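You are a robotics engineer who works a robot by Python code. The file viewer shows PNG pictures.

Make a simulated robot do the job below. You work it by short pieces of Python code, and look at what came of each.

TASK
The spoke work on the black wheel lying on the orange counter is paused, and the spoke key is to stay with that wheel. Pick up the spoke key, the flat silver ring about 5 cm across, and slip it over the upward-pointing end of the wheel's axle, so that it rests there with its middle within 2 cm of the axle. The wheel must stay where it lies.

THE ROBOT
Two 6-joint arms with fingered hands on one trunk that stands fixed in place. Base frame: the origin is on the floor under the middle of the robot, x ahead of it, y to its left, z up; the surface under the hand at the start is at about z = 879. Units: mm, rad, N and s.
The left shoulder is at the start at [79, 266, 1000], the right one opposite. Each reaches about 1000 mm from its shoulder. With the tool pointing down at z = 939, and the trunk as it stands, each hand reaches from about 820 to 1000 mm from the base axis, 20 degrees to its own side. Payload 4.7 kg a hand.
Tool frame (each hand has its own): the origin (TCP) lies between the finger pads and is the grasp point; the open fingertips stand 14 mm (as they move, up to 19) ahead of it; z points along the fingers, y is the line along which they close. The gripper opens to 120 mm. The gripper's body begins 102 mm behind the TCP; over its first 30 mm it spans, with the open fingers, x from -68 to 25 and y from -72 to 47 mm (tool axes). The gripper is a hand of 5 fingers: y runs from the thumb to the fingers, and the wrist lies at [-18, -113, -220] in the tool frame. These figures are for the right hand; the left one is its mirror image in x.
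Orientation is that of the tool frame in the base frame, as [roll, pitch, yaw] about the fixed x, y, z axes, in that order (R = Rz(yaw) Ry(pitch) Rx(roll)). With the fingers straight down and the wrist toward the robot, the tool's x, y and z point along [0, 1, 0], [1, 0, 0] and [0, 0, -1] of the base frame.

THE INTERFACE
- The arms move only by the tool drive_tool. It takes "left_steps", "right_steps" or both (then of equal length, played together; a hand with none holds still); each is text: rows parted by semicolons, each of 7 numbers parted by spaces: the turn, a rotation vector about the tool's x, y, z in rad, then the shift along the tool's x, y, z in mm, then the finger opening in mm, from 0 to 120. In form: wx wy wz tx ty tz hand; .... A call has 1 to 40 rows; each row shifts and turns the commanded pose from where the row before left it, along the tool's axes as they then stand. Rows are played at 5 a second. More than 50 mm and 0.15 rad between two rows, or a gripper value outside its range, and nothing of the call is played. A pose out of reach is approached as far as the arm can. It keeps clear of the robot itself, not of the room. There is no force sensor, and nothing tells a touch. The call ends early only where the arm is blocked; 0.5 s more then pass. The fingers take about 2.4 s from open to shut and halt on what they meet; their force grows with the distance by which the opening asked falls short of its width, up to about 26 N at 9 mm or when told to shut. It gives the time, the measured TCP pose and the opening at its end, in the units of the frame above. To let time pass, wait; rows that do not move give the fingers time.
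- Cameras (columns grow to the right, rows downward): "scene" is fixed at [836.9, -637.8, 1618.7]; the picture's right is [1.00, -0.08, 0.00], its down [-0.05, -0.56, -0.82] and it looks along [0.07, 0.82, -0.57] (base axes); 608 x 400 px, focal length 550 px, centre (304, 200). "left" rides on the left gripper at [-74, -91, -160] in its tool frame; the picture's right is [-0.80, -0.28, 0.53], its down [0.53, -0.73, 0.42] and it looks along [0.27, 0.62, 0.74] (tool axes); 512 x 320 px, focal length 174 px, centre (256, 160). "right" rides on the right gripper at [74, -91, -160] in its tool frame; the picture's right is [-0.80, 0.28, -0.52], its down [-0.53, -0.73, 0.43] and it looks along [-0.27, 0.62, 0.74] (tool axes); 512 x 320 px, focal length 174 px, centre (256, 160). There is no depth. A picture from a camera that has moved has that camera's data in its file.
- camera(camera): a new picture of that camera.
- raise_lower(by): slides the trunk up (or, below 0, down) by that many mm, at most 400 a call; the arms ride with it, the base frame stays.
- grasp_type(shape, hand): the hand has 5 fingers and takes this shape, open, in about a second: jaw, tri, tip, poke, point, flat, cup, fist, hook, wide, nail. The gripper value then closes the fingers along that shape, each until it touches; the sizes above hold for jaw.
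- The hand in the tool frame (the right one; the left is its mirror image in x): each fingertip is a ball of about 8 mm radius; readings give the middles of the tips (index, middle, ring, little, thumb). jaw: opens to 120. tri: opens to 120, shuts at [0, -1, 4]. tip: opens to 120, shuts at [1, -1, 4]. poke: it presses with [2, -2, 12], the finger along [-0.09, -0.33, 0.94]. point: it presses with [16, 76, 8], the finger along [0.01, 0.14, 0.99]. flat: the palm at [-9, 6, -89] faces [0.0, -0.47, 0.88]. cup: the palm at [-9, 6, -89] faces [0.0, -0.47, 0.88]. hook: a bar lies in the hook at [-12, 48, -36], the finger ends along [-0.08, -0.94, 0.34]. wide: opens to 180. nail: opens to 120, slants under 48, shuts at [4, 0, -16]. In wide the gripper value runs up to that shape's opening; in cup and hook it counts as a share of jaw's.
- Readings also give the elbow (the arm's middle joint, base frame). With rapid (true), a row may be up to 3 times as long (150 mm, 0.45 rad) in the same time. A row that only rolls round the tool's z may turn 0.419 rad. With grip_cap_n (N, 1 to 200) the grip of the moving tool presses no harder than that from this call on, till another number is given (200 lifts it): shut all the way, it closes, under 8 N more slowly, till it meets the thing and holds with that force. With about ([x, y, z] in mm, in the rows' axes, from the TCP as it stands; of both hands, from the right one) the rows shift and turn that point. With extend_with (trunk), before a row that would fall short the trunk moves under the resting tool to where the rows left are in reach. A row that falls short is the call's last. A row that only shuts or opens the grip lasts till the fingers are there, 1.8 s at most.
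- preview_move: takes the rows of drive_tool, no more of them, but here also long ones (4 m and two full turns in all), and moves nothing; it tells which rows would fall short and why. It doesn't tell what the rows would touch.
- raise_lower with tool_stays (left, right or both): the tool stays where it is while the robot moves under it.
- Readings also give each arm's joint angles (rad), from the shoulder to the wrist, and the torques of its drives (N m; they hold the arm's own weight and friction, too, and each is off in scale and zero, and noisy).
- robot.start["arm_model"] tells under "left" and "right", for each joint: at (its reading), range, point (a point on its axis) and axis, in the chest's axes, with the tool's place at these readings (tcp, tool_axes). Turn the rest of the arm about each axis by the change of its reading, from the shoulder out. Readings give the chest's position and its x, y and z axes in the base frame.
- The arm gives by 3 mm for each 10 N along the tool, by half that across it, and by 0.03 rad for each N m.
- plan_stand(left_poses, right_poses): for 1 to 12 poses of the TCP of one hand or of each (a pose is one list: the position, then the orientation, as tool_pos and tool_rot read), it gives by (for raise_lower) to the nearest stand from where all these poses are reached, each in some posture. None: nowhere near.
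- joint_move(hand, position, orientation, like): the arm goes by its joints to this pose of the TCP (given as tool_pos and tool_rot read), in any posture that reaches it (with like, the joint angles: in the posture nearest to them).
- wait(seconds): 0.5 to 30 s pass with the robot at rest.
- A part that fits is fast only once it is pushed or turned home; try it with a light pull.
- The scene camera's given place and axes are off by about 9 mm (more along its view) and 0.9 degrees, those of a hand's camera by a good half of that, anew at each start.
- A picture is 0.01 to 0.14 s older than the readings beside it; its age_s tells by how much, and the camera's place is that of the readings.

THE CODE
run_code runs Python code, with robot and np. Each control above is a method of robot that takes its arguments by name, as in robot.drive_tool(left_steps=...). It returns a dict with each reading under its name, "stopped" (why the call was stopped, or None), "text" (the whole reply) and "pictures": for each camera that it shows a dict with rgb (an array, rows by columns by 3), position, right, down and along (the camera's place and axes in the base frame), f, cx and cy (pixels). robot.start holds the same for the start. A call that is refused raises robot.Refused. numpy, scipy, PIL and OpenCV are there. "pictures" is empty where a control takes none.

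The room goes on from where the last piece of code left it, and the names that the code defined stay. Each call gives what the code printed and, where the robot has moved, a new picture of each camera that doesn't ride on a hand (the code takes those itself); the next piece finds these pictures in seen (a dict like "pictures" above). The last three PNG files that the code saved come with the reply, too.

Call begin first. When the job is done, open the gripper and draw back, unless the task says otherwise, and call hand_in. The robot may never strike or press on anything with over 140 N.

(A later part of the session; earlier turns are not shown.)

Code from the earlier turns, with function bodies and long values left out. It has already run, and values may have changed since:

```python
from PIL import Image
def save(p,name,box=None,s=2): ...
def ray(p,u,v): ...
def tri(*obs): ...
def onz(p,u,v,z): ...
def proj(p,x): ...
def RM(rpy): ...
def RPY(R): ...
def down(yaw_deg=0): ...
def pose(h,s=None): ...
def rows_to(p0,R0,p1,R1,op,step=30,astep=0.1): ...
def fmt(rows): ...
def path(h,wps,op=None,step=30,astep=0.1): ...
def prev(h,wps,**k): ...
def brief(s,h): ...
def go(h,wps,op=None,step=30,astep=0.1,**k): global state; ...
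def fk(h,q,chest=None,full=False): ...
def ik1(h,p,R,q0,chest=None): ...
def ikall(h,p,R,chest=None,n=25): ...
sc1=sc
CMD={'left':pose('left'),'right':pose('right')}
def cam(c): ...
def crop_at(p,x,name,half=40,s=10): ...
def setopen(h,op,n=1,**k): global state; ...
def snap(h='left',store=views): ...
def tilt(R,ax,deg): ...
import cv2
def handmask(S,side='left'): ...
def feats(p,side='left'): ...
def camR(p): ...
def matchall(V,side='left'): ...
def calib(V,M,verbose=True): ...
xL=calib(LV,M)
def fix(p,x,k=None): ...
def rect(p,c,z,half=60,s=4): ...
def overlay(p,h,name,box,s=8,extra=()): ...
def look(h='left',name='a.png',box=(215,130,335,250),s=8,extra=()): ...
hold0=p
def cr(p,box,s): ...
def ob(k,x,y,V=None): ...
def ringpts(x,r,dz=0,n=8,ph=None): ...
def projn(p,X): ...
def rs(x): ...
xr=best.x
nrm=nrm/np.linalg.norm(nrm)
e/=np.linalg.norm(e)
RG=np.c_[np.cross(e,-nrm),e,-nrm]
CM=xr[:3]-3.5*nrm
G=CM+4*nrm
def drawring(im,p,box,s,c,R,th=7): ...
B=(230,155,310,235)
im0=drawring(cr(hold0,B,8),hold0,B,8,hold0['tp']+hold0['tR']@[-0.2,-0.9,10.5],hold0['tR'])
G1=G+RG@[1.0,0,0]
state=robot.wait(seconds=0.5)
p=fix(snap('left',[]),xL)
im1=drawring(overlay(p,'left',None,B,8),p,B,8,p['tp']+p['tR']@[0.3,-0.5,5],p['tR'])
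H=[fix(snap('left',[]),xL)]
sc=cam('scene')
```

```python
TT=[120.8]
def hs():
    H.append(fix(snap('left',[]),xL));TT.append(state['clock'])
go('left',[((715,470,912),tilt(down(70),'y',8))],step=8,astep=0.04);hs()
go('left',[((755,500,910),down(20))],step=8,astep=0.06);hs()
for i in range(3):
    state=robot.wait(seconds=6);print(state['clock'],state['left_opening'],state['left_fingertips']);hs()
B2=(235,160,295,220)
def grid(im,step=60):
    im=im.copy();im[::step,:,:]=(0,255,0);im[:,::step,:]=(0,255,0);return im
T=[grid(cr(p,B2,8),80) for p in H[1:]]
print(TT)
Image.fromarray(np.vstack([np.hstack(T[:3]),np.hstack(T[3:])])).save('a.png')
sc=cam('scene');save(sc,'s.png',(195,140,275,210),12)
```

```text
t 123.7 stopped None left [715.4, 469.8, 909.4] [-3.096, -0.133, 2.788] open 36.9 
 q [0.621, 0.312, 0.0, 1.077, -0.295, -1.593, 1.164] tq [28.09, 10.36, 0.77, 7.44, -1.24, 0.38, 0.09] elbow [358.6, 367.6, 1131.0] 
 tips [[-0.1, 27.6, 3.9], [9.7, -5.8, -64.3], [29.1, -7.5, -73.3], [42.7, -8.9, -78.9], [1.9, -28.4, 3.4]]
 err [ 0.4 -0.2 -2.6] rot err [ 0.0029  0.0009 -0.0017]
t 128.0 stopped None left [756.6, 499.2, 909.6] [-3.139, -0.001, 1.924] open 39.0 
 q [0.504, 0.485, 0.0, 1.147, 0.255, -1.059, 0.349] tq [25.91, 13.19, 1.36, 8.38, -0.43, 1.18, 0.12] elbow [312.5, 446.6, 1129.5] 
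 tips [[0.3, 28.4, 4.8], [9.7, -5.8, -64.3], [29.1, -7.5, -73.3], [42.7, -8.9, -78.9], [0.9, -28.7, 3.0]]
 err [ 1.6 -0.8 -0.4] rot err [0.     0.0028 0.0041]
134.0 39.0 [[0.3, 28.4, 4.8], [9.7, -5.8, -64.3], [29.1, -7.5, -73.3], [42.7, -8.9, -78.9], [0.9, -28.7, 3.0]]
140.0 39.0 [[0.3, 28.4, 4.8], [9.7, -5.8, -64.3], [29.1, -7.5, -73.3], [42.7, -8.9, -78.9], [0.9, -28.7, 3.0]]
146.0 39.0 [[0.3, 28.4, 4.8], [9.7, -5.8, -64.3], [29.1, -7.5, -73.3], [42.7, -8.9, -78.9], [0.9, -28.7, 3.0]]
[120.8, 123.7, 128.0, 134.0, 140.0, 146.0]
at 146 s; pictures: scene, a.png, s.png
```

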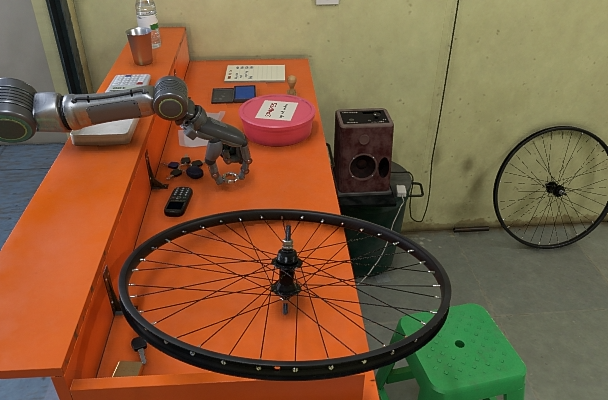

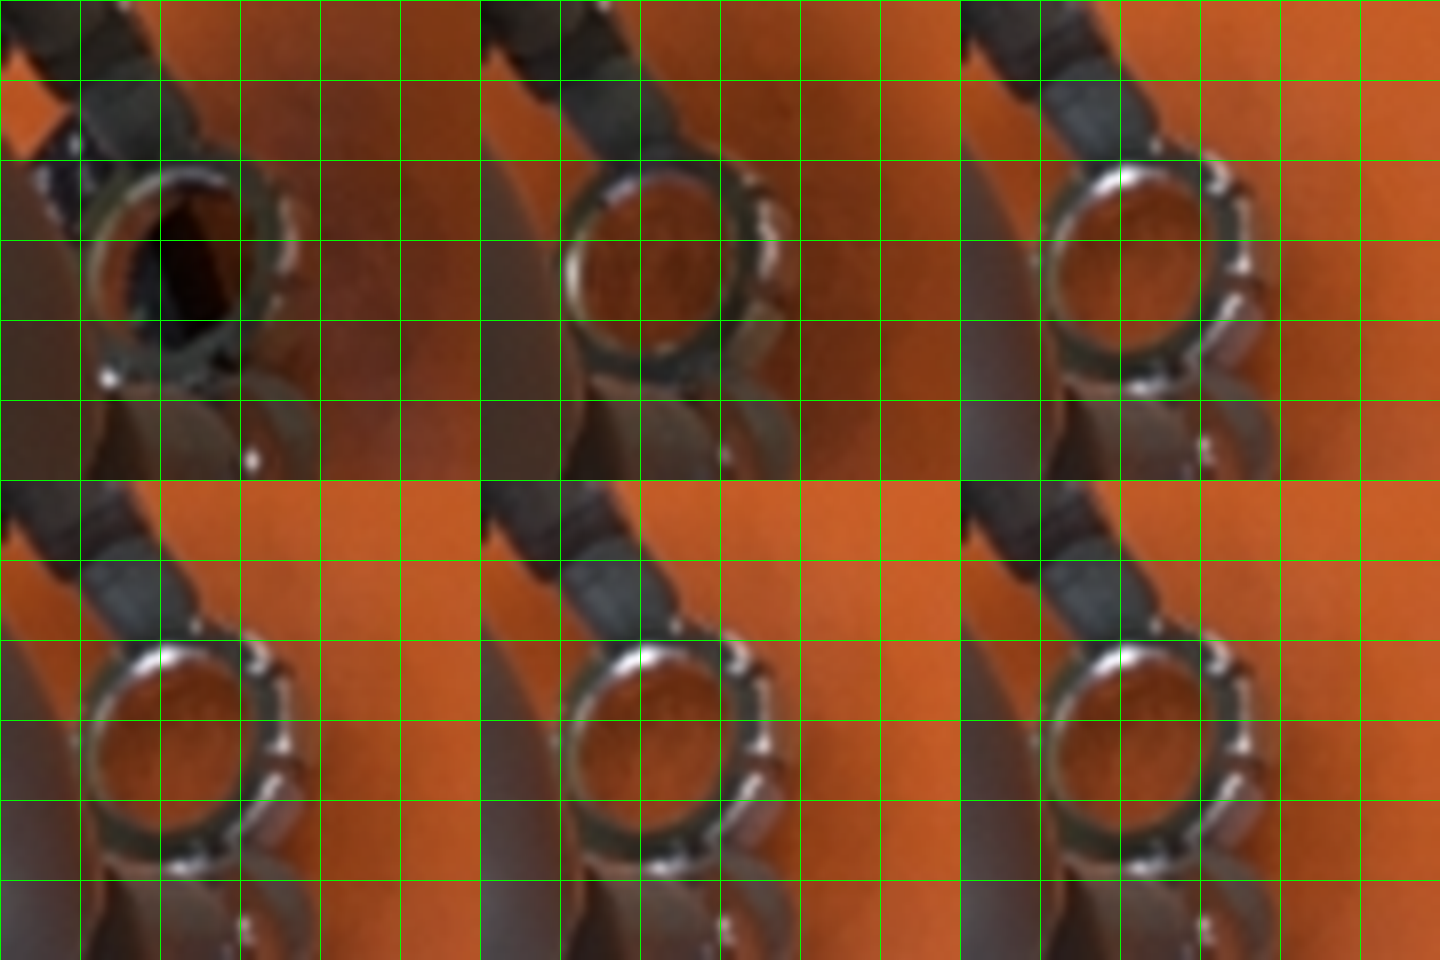

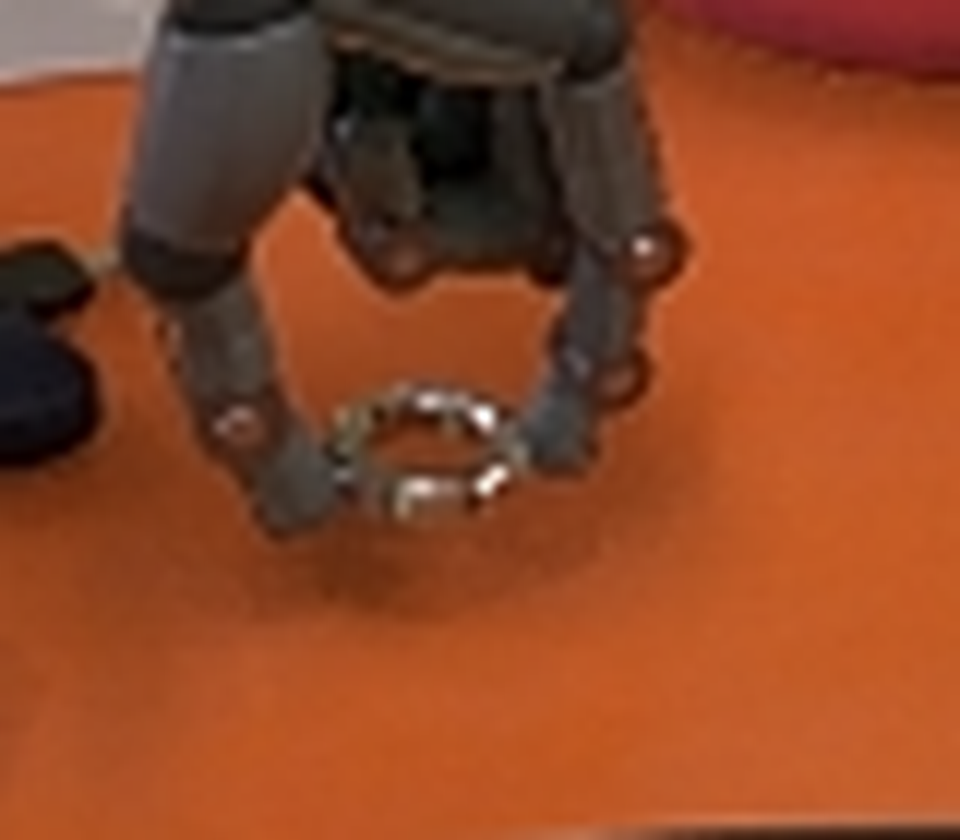

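```python
AT=np.array([874.5,105.3,1043.5]);AX=np.array([0.075,0.22,0.973]);AX/=np.linalg.norm(AX)
def Rfor(n,yaw):
    y=np.array([np.cos(np.radians(yaw)),np.sin(np.radians(yaw)),0]);y=y-n*(y@n);y/=np.linalg.norm(y);return np.c_[np.cross(y,-n),y,-n]
RA=Rfor(AX,10);RC=np.array([0.3,-0.5,4.5])
def tcp_for(d,off=np.zeros(3)): return AT+off+d*AX-RA@RC
Wp=[((770,470,965),down(20)),((820,330,1030),down(15)),((865,200,1080),RA),(tcp_for(32),RA)]
prev('left',Wp+[(tcp_for(-25),RA),(tcp_for(120),RA)],step=40)
H2=[]
for w in Wp:
    s=go('left',[w],step=12,astep=0.04)
    H2.append(fix(snap('left',[]),xL))
    if s['stopped'] or s['left_opening']<34: print('halt');break
Image.fromarray(np.hstack([grid(cr(p,B2,6),60) for p in H2])).save('a.png')
state=robot.wait(seconds=0.5)
p=fix(snap('left',[]),xL)
im=overlay(p,'left',None,(230,155,330,235),10,extra=[AT,AT-25*AX,p['tp']+p['tR']@RC]);Image.fromarray(im).save('b.png')
sc=cam('scene');save(sc,'s.png',(245,165,335,275),10)
```

```text
20 every row is in reach
left fingertips at the last pose, as now bent (base frame): [[912.0, 135.0, 1156.0], [883.0, 155.0, 1224.0], [878.0, 175.0, 1229.0], [875.0, 189.0, 1232.0], [857.0, 128.0, 1163.0]]
t 147.6 stopped None left [770.1, 468.6, 963.9] [-3.139, -0.001, 1.924] open 39.0 
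 q [0.548, 0.473, 0.0, 1.262, 0.222, -1.213, 0.389] tq [27.46, 13.61, 0.9, 8.16, -0.42, 1.18, 0.09] elbow [329.2, 438.8, 1136.3] 
 tips [[0.3, 28.4, 4.8], [9.7, -5.8, -64.3], [29.1, -7.5, -73.3], [42.7, -8.9, -78.9], [0.9, -28.7, 3.0]]
 err [ 0.1 -1.4 -1.1] rot err [0.     0.0028 0.0041]
t 151.0 stopped None left [820.0, 330.2, 1028.4] [-3.137, 0.003, 1.833] open 39.0 
 q [0.714, 0.286, 0.0, 1.278, 0.075, -1.367, 0.374] tq [30.99, 7.88, 0.79, 8.61, -0.51, 1.3, 0.12] elbow [390.4, 348.0, 1155.4] 
 tips [[0.3, 28.4, 4.8], [9.7, -5.8, -64.3], [29.1, -7.5, -73.3], [42.7, -8.9, -78.9], [0.9, -28.7, 3.0]]
 err [ 0.   0.2 -1.6] rot err [-0.0041  0.0037  0.0004]
t 154.4 stopped None left [865.3, 199.2, 1079.0] [-3.032, 0.208, 1.749] open 39.0 
 q [0.927, 0.202, 0.0, 1.052, 0.246, -1.368, 0.41] tq [33.94, 7.02, 0.98, 8.44, -0.03, 1.39, 0.04] elbow [447.9, 291.2, 1213.9] 
 tips [[0.3, 28.4, 4.8], [9.7, -5.8, -64.3], [29.1, -7.5, -73.3], [42.7, -8.9, -78.9], [0.9, -28.7, 3.0]]
 err [ 0.3 -0.8 -1. ] rot err [-0.0012 -0.0029  0.0042]
t 157.2 stopped None left [879.1, 112.6, 1077.6] [-3.032, 0.208, 1.748] open 35.4 
 q [1.018, 0.082, 0.0, 0.908, 0.138, -1.299, 0.478] tq [34.39, 6.09, 0.88, 8.49, -0.11, 1.29, 0.02] elbow [461.6, 231.9, 1240.8] 
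 tips [[0.3, 25.4, 5.5], [9.7, -5.8, -64.3], [29.1, -7.5, -73.3], [42.7, -8.9, -78.9], [1.4, -26.5, 2.8]]
 err [ 1.3 -0.5 -1.4] rot err [-0.0012 -0.0029  0.0032]
at 158 s; pictures: scene, a.png, b.png, s.png
```

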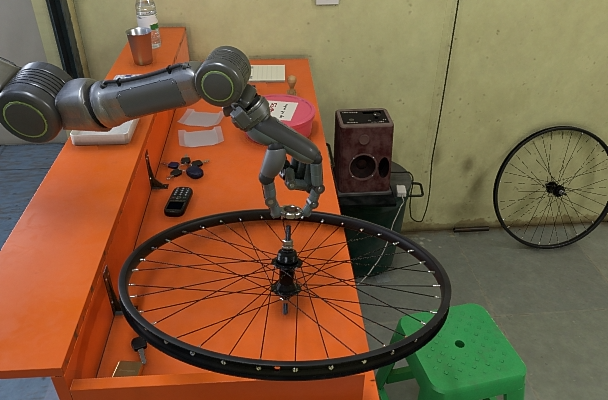

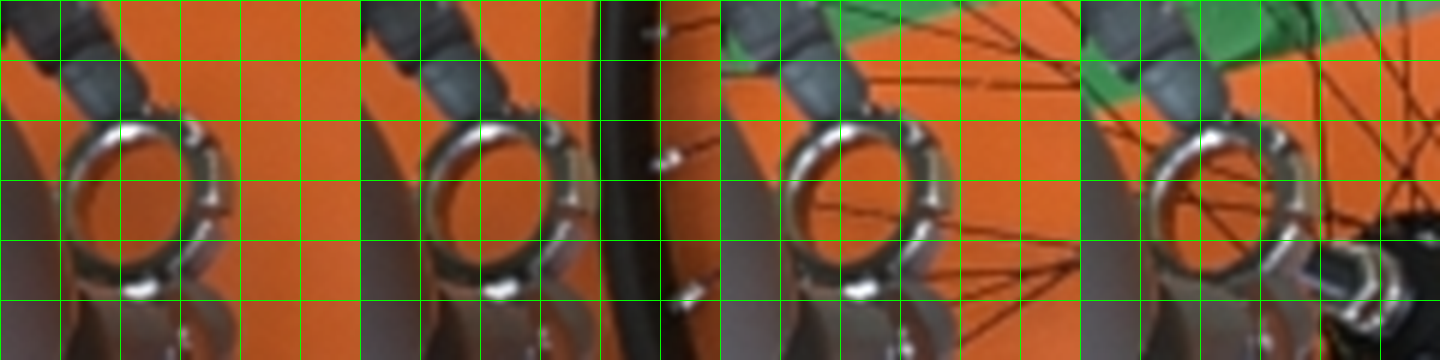

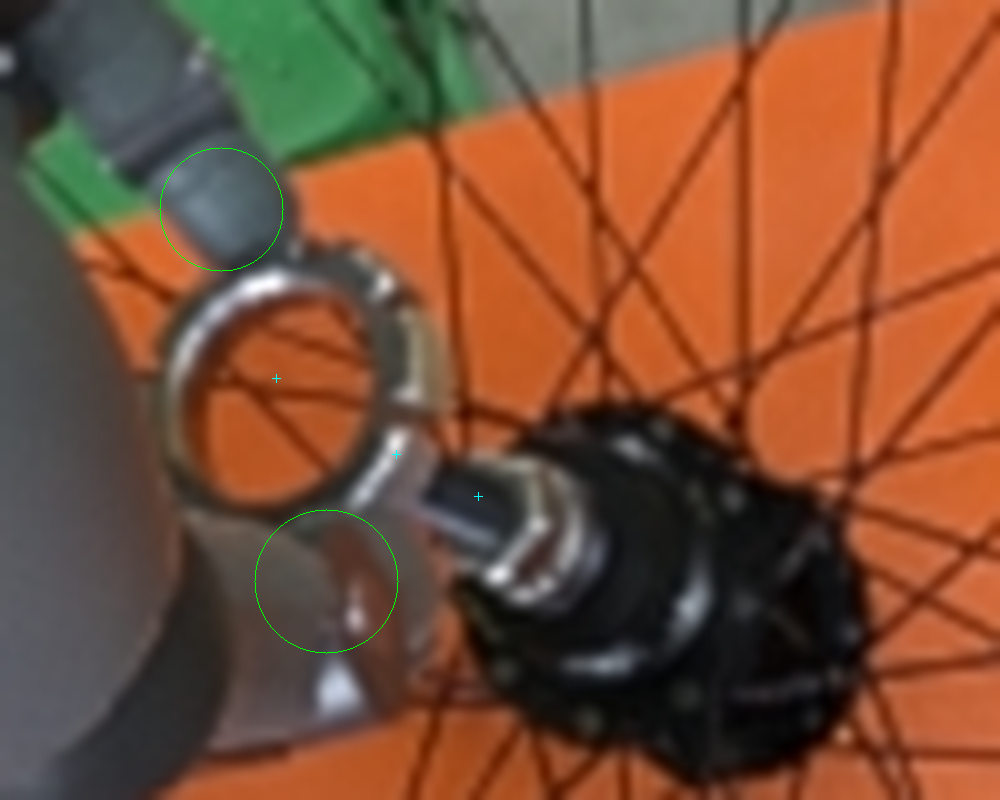

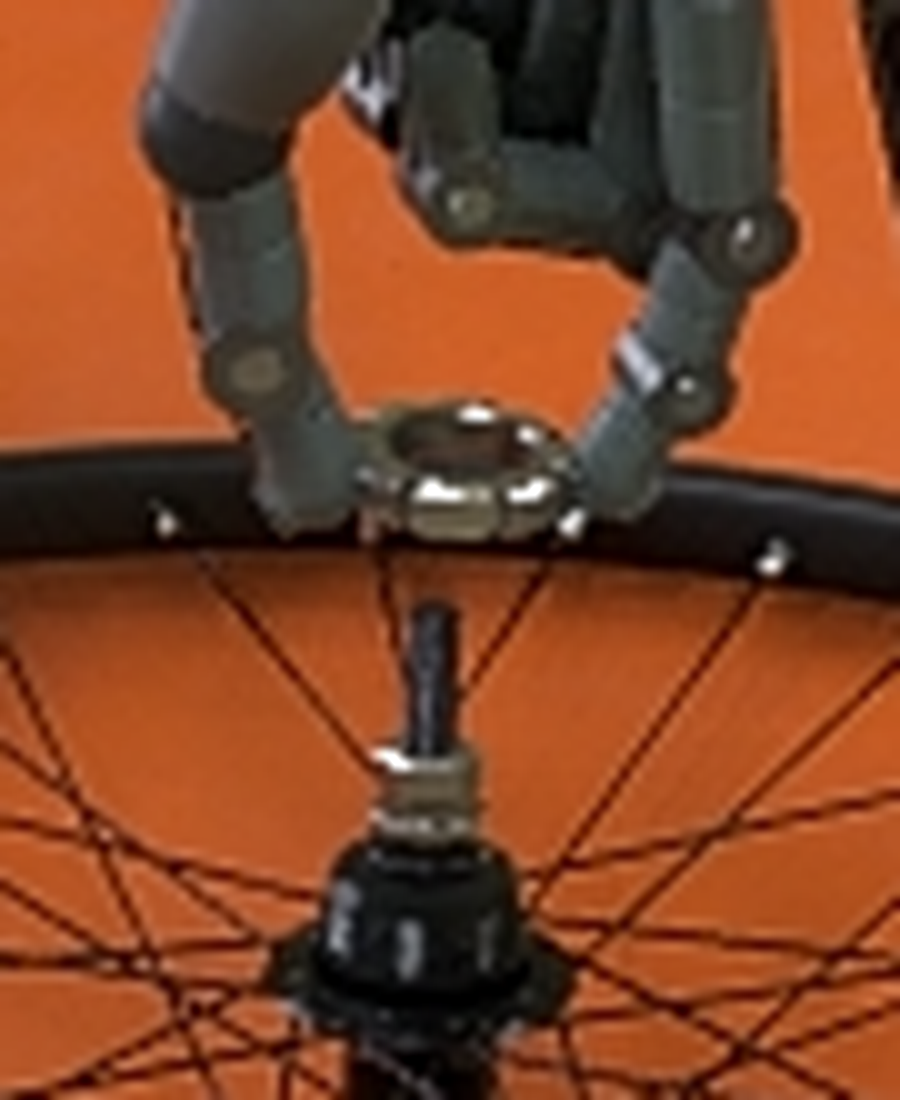

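```python
duv=proj(sc,AT)-np.array([288.3,225.5]);print(duv)
X,e_=tri((sc,245+46.5+duv[0],165+46.8+duv[1]),(p,230+29.2,155+39.2));print(X,e_)
v=X-AT;d=v@AX;lat=v-d*AX;print('d',d,'lat',lat,'in tool',p['tR'].T@(X-p['tp']))
lat=np.clip(lat,-5,5)
cur=CMD['left'][0]
go('left',[(cur-lat-10*AX,RA),(cur-lat-(d-9)*AX,RA)],step=5)
state=robot.wait(seconds=0.5)
p=fix(snap('left',[]),xL)
im=overlay(p,'left',None,(230,155,330,235),10,extra=[AT,AT-25*AX,AT+9*AX]);Image.fromarray(im).save('b.png')
sc=cam('scene');save(sc,'s.png',(245,165,335,275),10)
```

```text
[0.8 5.1]
[ 879.7  112.4 1066.3] [1.2, 1.2]
d 24.12730571969246 lat [ 3.39113389  1.79399273 -0.66702306] in tool [ 1.82359321  1.7263485  10.93865753]
t 159.2 stopped None left [874.2, 106.9, 1063.3] [-3.032, 0.208, 1.749] open 35.4 
 q [0.993, 0.066, 0.0, 0.916, 0.122, -1.285, 0.482] tq [34.36, 4.71, 0.86, 8.84, -0.25, 1.33, 0.1] elbow [453.6, 231.3, 1229.1] 
 tips [[0.3, 25.4, 5.5], [9.7, -5.8, -64.3], [29.1, -7.5, -73.3], [42.7, -8.9, -78.9], [1.4, -26.5, 2.8]]
 err [ 0.9 -1.1 -1.7] rot err [-0.0012 -0.0029  0.0042]
at 160 s; pictures: scene, b.png, s.png
```

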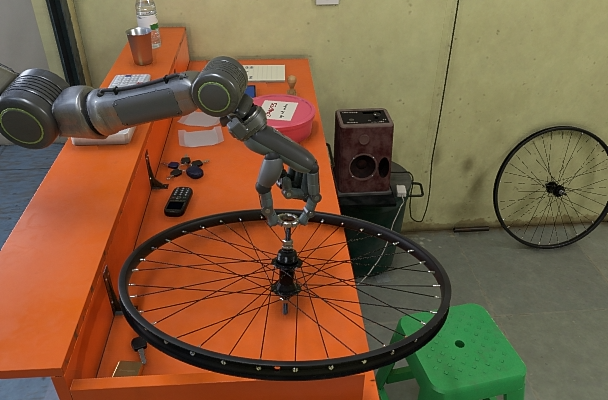

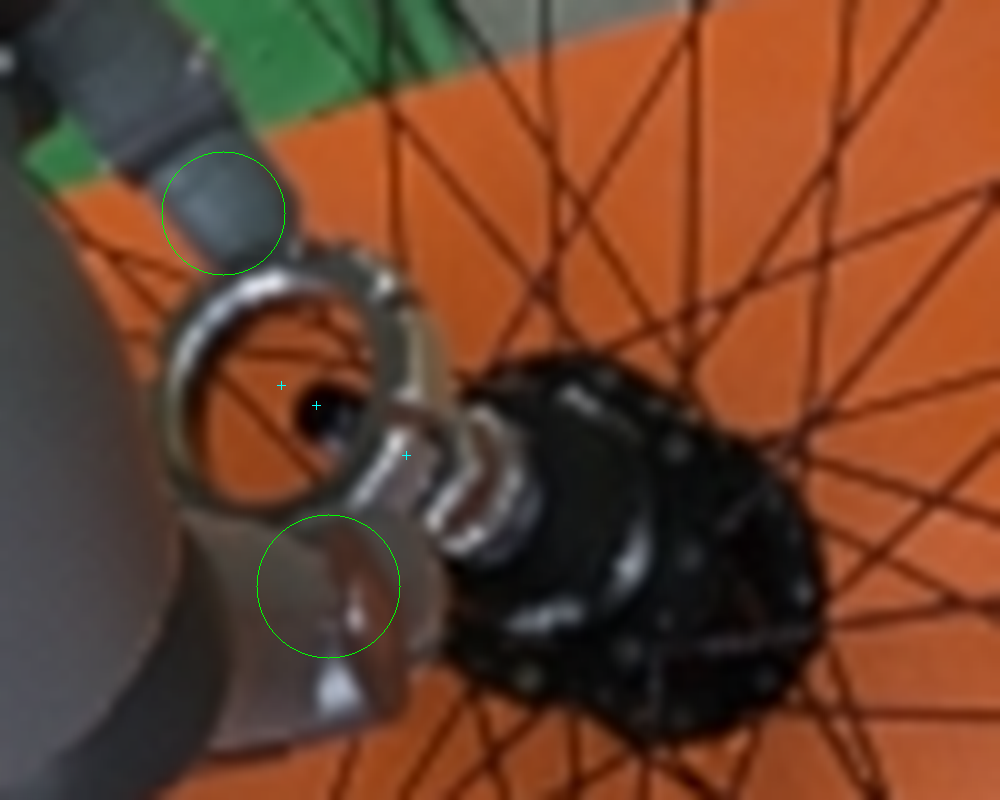

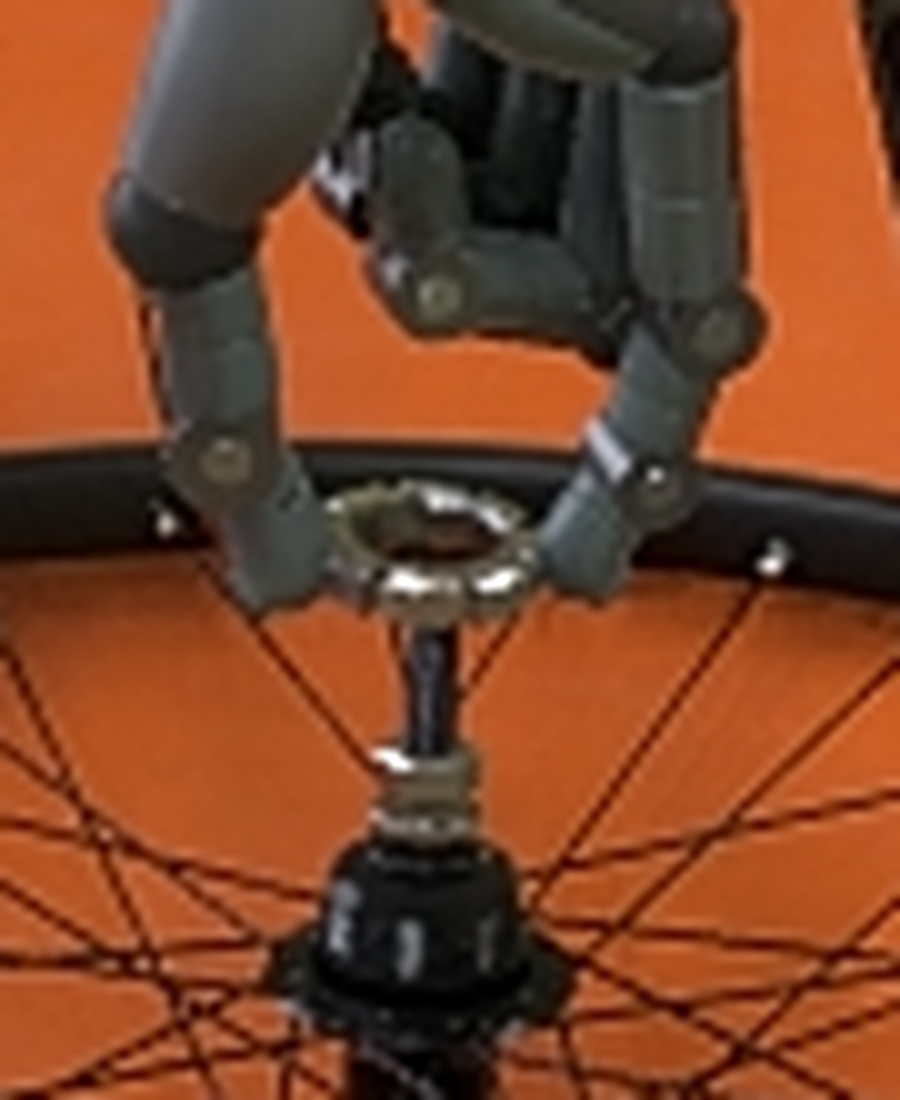

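```python
cur=CMD['left'][0]
go('left',[(cur-29*AX+[-0.5,0,0],RA)],step=3)
state=robot.wait(seconds=0.5)
p=fix(snap('left',[]),xL)
im=overlay(p,'left',None,(220,155,320,235),10,extra=[AT,AT-25*AX]);Image.fromarray(im).save('b.png')
sc=cam('scene');save(sc,'s.png',(245,175,335,285),10)
```

```text
t 162.1 stopped None left [871.8, 101.6, 1035.9] [-3.032, 0.208, 1.749] open 36.1 
 q [0.976, 0.049, 0.0, 0.873, 0.105, -1.223, 0.483] tq [33.8, 4.11, 1.1, 8.69, -0.22, 1.32, 0.06] elbow [447.5, 223.6, 1220.5] 
 tips [[0.3, 25.4, 5.5], [9.7, -5.8, -64.3], [29.1, -7.5, -73.3], [42.7, -8.9, -78.9], [1.4, -26.5, 2.8]]
 err [ 1.2 -0.  -0.9] rot err [-0.0012 -0.0029  0.0042]
at 163 s; pictures: scene, b.png, s.png
```

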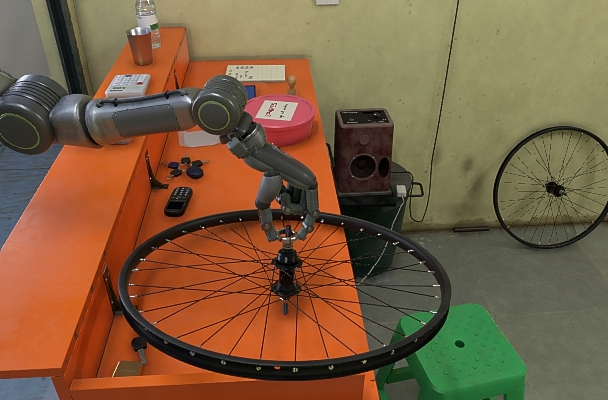

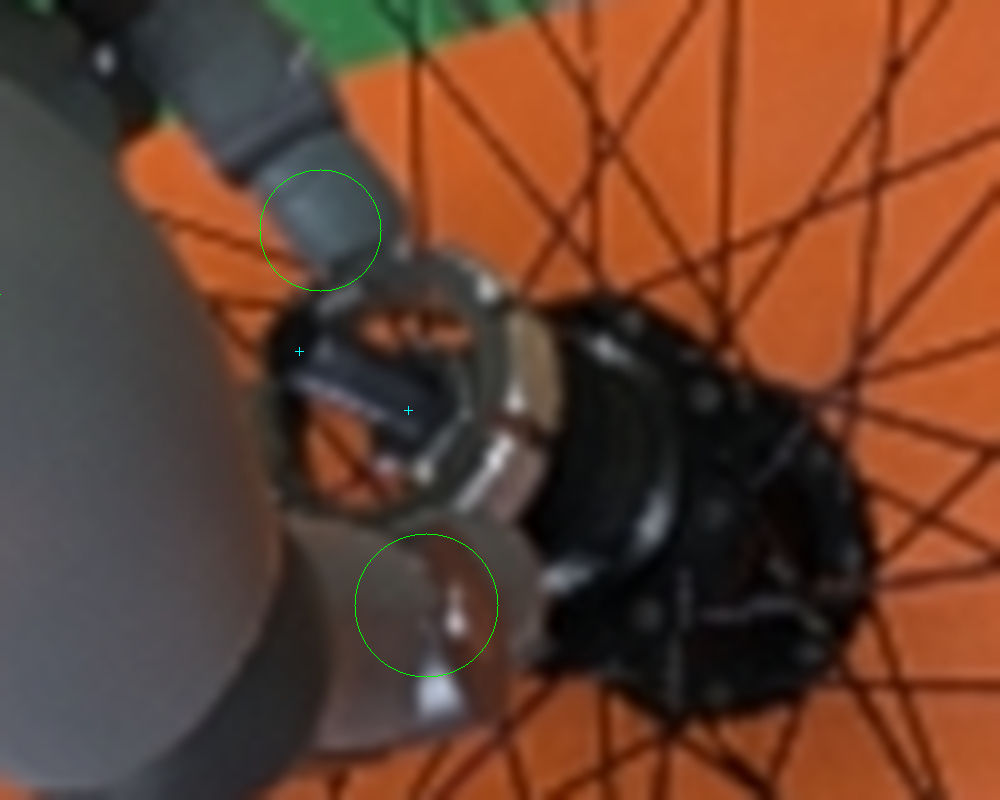

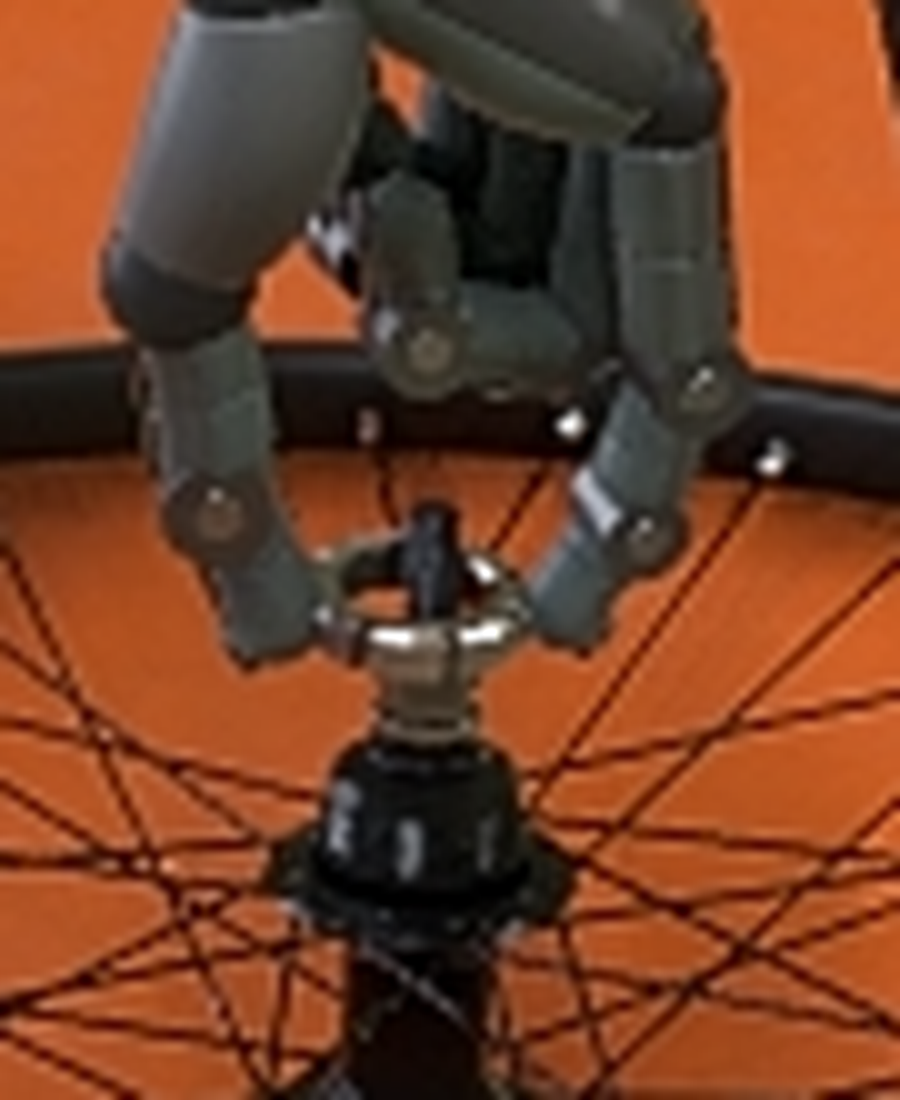

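```python
cur=CMD['left'][0]
go('left',[(cur-3*AX,RA)],step=2)
setopen('left',42,2);setopen('left',50,2);setopen('left',62,2)
state=robot.wait(seconds=1)
sc=cam('scene');save(sc,'s.png',(245,175,335,285),10)
p=fix(snap('left',[]),xL);save(p,'b.png',(220,155,320,235),10)
```

```text
t 163.4 stopped None left [871.9, 100.3, 1032.7] [-3.032, 0.208, 1.749] open 36.1 
 q [0.974, 0.047, 0.0, 0.866, 0.103, -1.215, 0.483] tq [33.94, 4.67, 1.11, 8.74, -0.27, 1.31, 0.07] elbow [450.5, 220.4, 1218.3] 
 tips [[0.3, 25.4, 5.5], [9.7, -5.8, -64.3], [29.1, -7.5, -73.3], [42.7, -8.9, -78.9], [1.4, -26.5, 2.8]]
 err [ 1.5 -0.7 -1.1] rot err [-0.0012 -0.0029  0.0042]
42 -> 42.4 [[0.5, 30.1, 5.7], [9.8, -4.5, -56.5], [28.9, -7.7, -65.6], [42.8, -8.9, -74.0], [0.8, -29.7, 2.8]] None
50 -> 49.5 [[-0.1, 32.5, 5.1], [9.9, -3.4, -55.9], [28.9, -7.7, -65.6], [43.3, -9.9, -72.5], [1.0, -33.6, 3.5]] None
62 -> 60.4 [[-0.3, 39.0, 4.4], [9.9, -3.4, -55.9], [28.9, -7.7, -65.6], [43.3, -9.9, -72.5], [0.5, -40.8, 2.6]] None
at 168 s; pictures: scene, s.png, b.png
```

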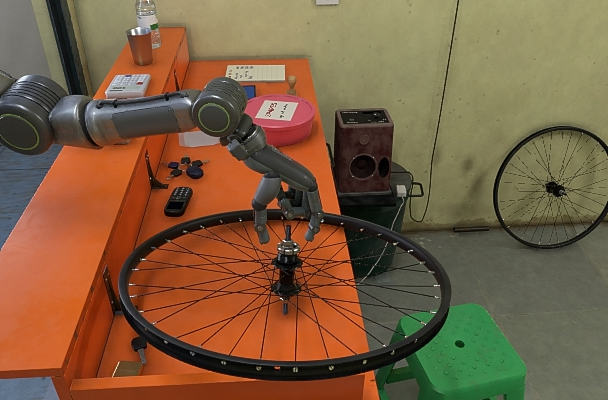

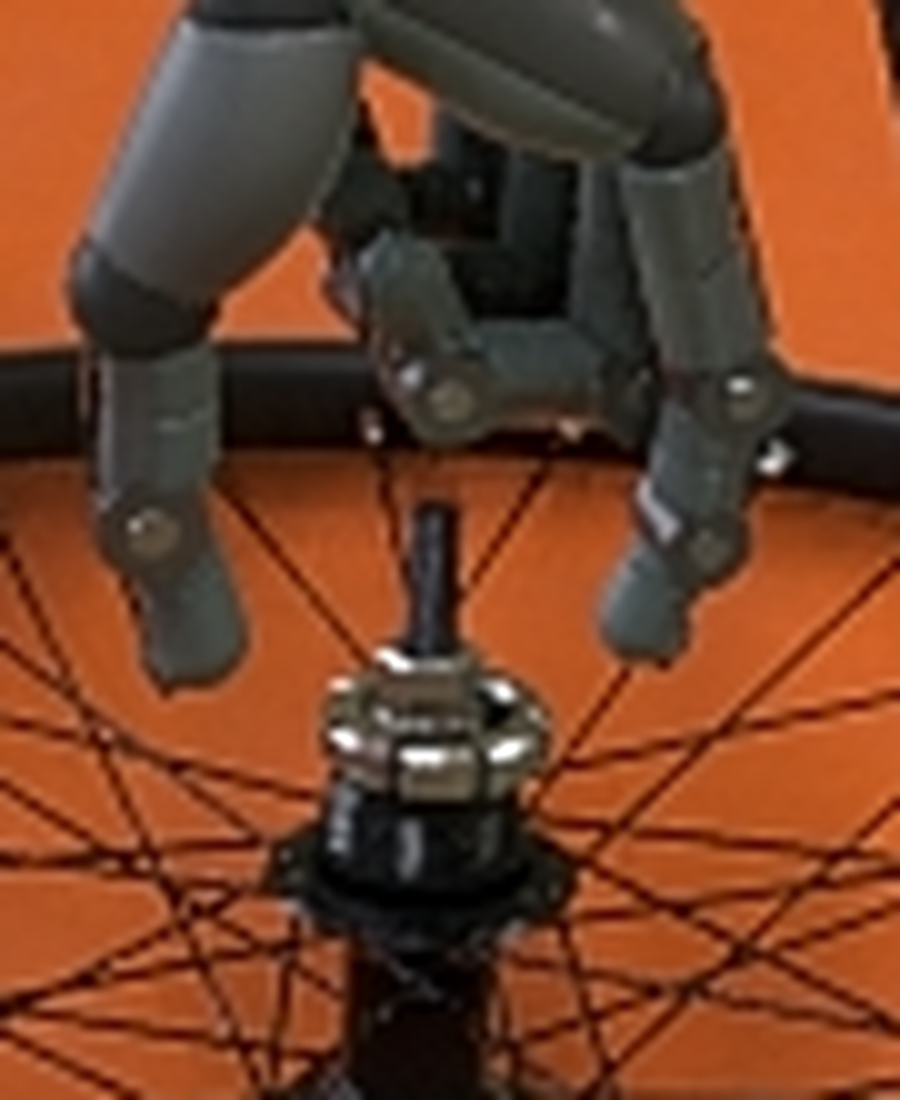

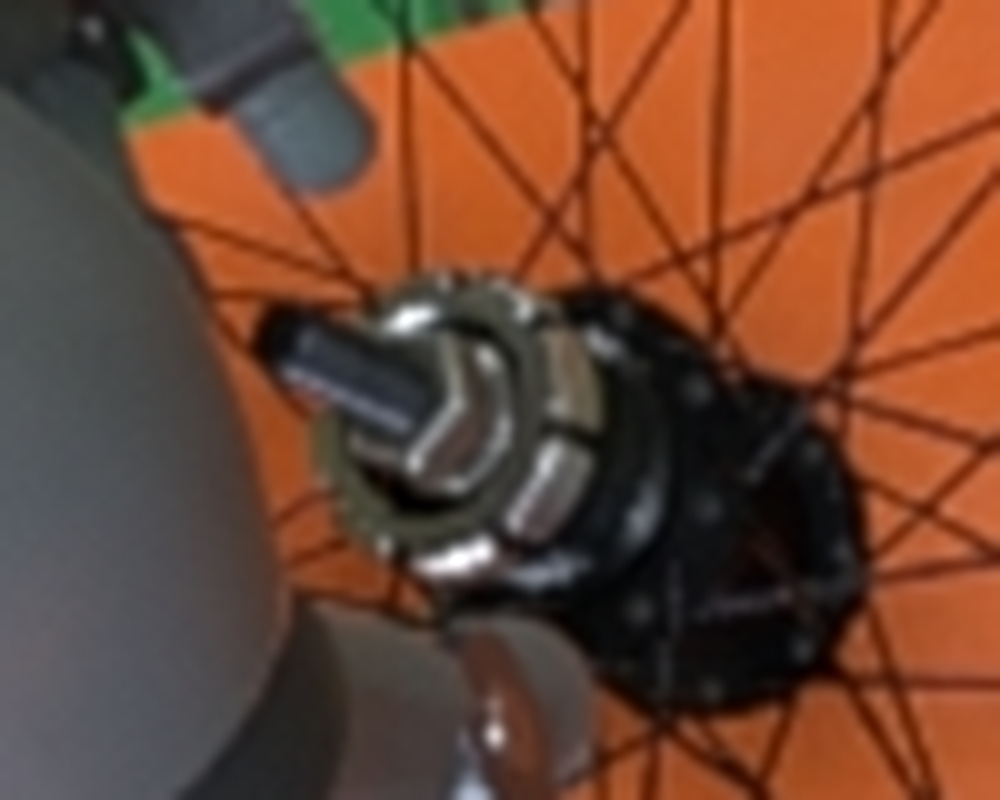

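```python
cur=CMD['left'][0]
go('left',[(cur+90*AX,RA)],step=10)
go('left',[((780,280,1260),down(0))],op=110,step=25,astep=0.06)
state=robot.wait(seconds=4)
sc=cam('scene');save(sc,'s.png',(245,195,335,325),8)
d=np.abs(np.asarray(sc['rgb']).astype(int)-np.asarray(sc1['rgb']).astype(int)).max(2)
Image.fromarray(np.clip(d*3,0,255).astype(np.uint8)).resize((1216,800)).save('a.png')
p=fix(snap('left',[]),xL);crop_at(p,AT-35*AX,'b.png',30,12)
```

```text
t 170.3 stopped None left [879.2, 120.2, 1120.6] [-3.033, 0.208, 1.749] open 60.4 
 q [1.044, 0.106, 0.0, 0.976, 0.161, -1.393, 0.482] tq [35.03, 6.59, 0.77, 8.08, -0.04, 1.09, 0.0] elbow [469.6, 236.3, 1248.1] 
 tips [[-0.3, 39.0, 4.4], [9.9, -3.4, -55.9], [28.9, -7.7, -65.6], [43.3, -9.9, -72.5], [0.5, -40.8, 2.6]]
 err [ 2.1 -0.5 -0.8] rot err [-0.001  -0.0038  0.0044]
t 173.0 stopped None left [779.1, 280.4, 1256.8] [3.142, 0.006, 1.566] open 110.3 
 q [0.93, 0.396, 0.0, 1.611, 0.349, -1.859, 0.262] tq [31.57, 9.75, 1.06, 5.64, -0.23, 1.2, 0.02] elbow [447.6, 368.3, 1239.6] 
 tips [[-0.2, 63.2, 5.1], [9.9, -3.4, -55.9], [28.9, -7.7, -65.6], [43.3, -9.9, -72.5], [-0.3, -65.1, 3.7]]
 err [-0.9  0.4 -3.2] rot err [-0.006   0.0004 -0.0048]
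b.png box (336, 120, 396, 180) scale 12 proj [365.7 150.5]
at 177 s; pictures: scene, s.png, a.png, b.png
```

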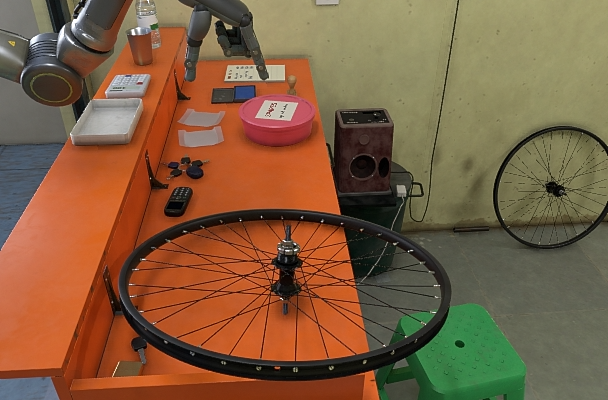

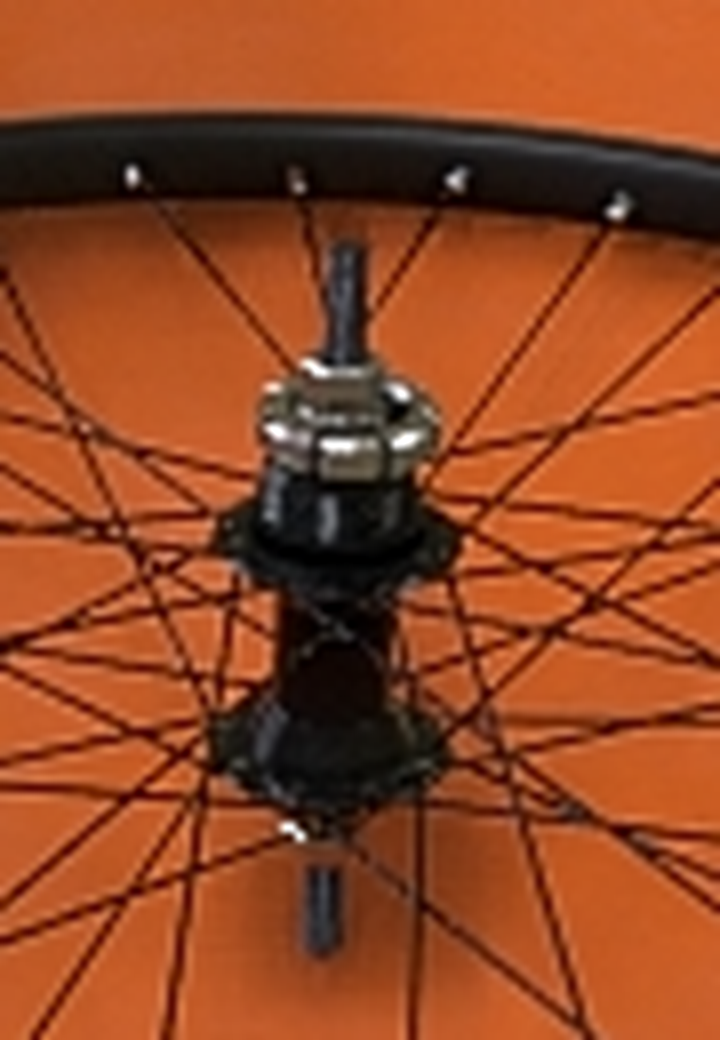

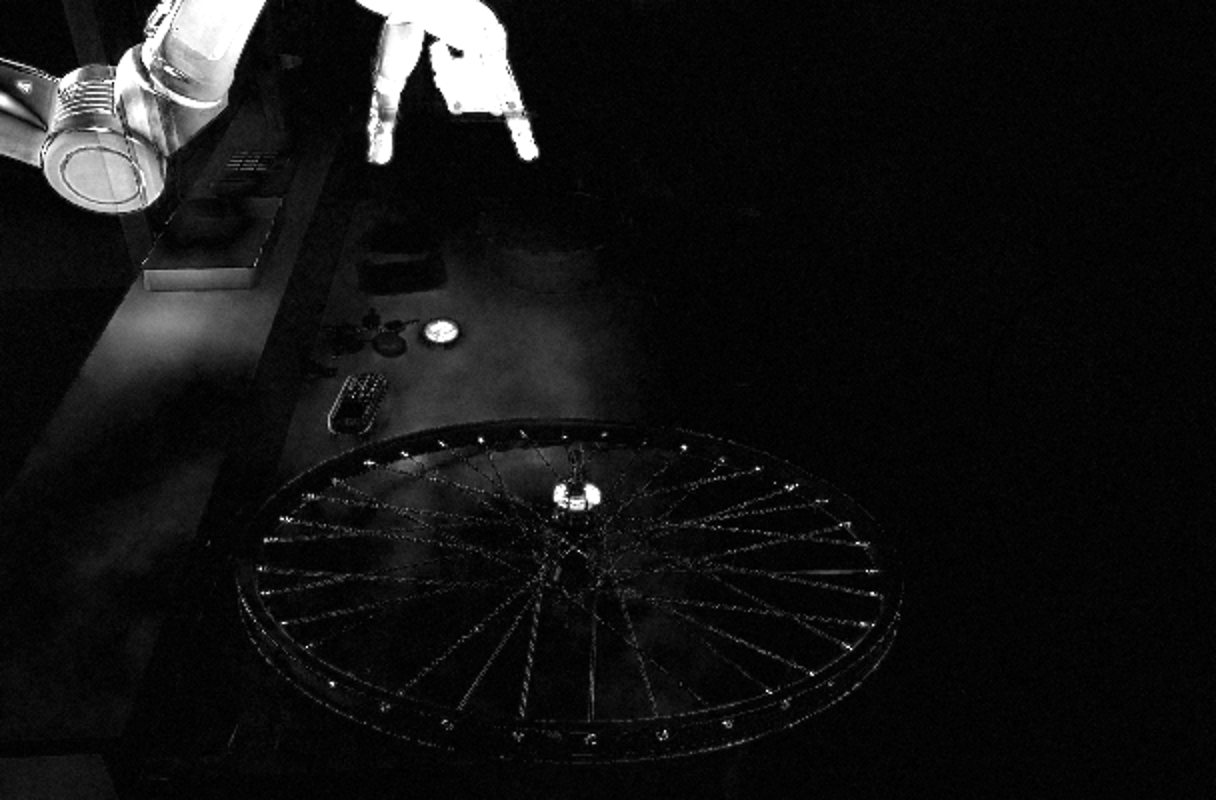

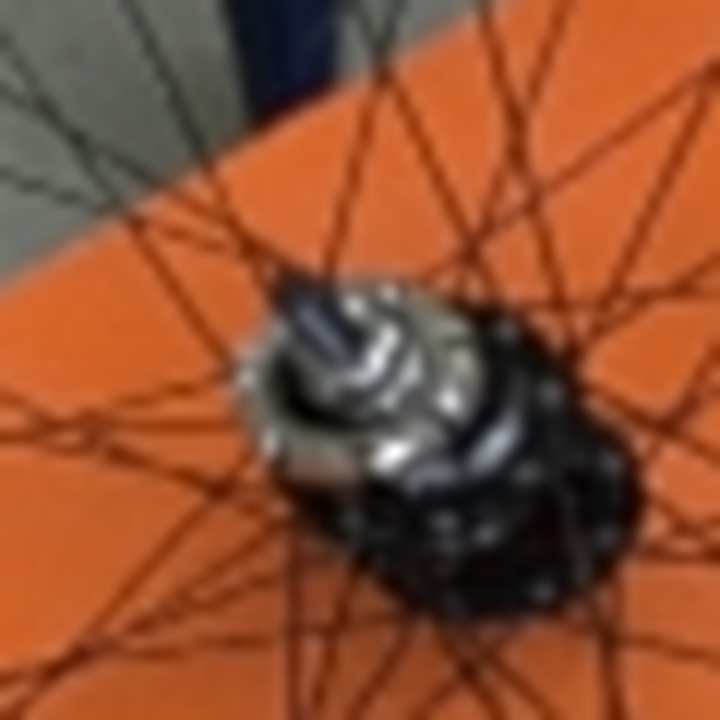

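Request:
hand_in()

```text
Handed in.
```

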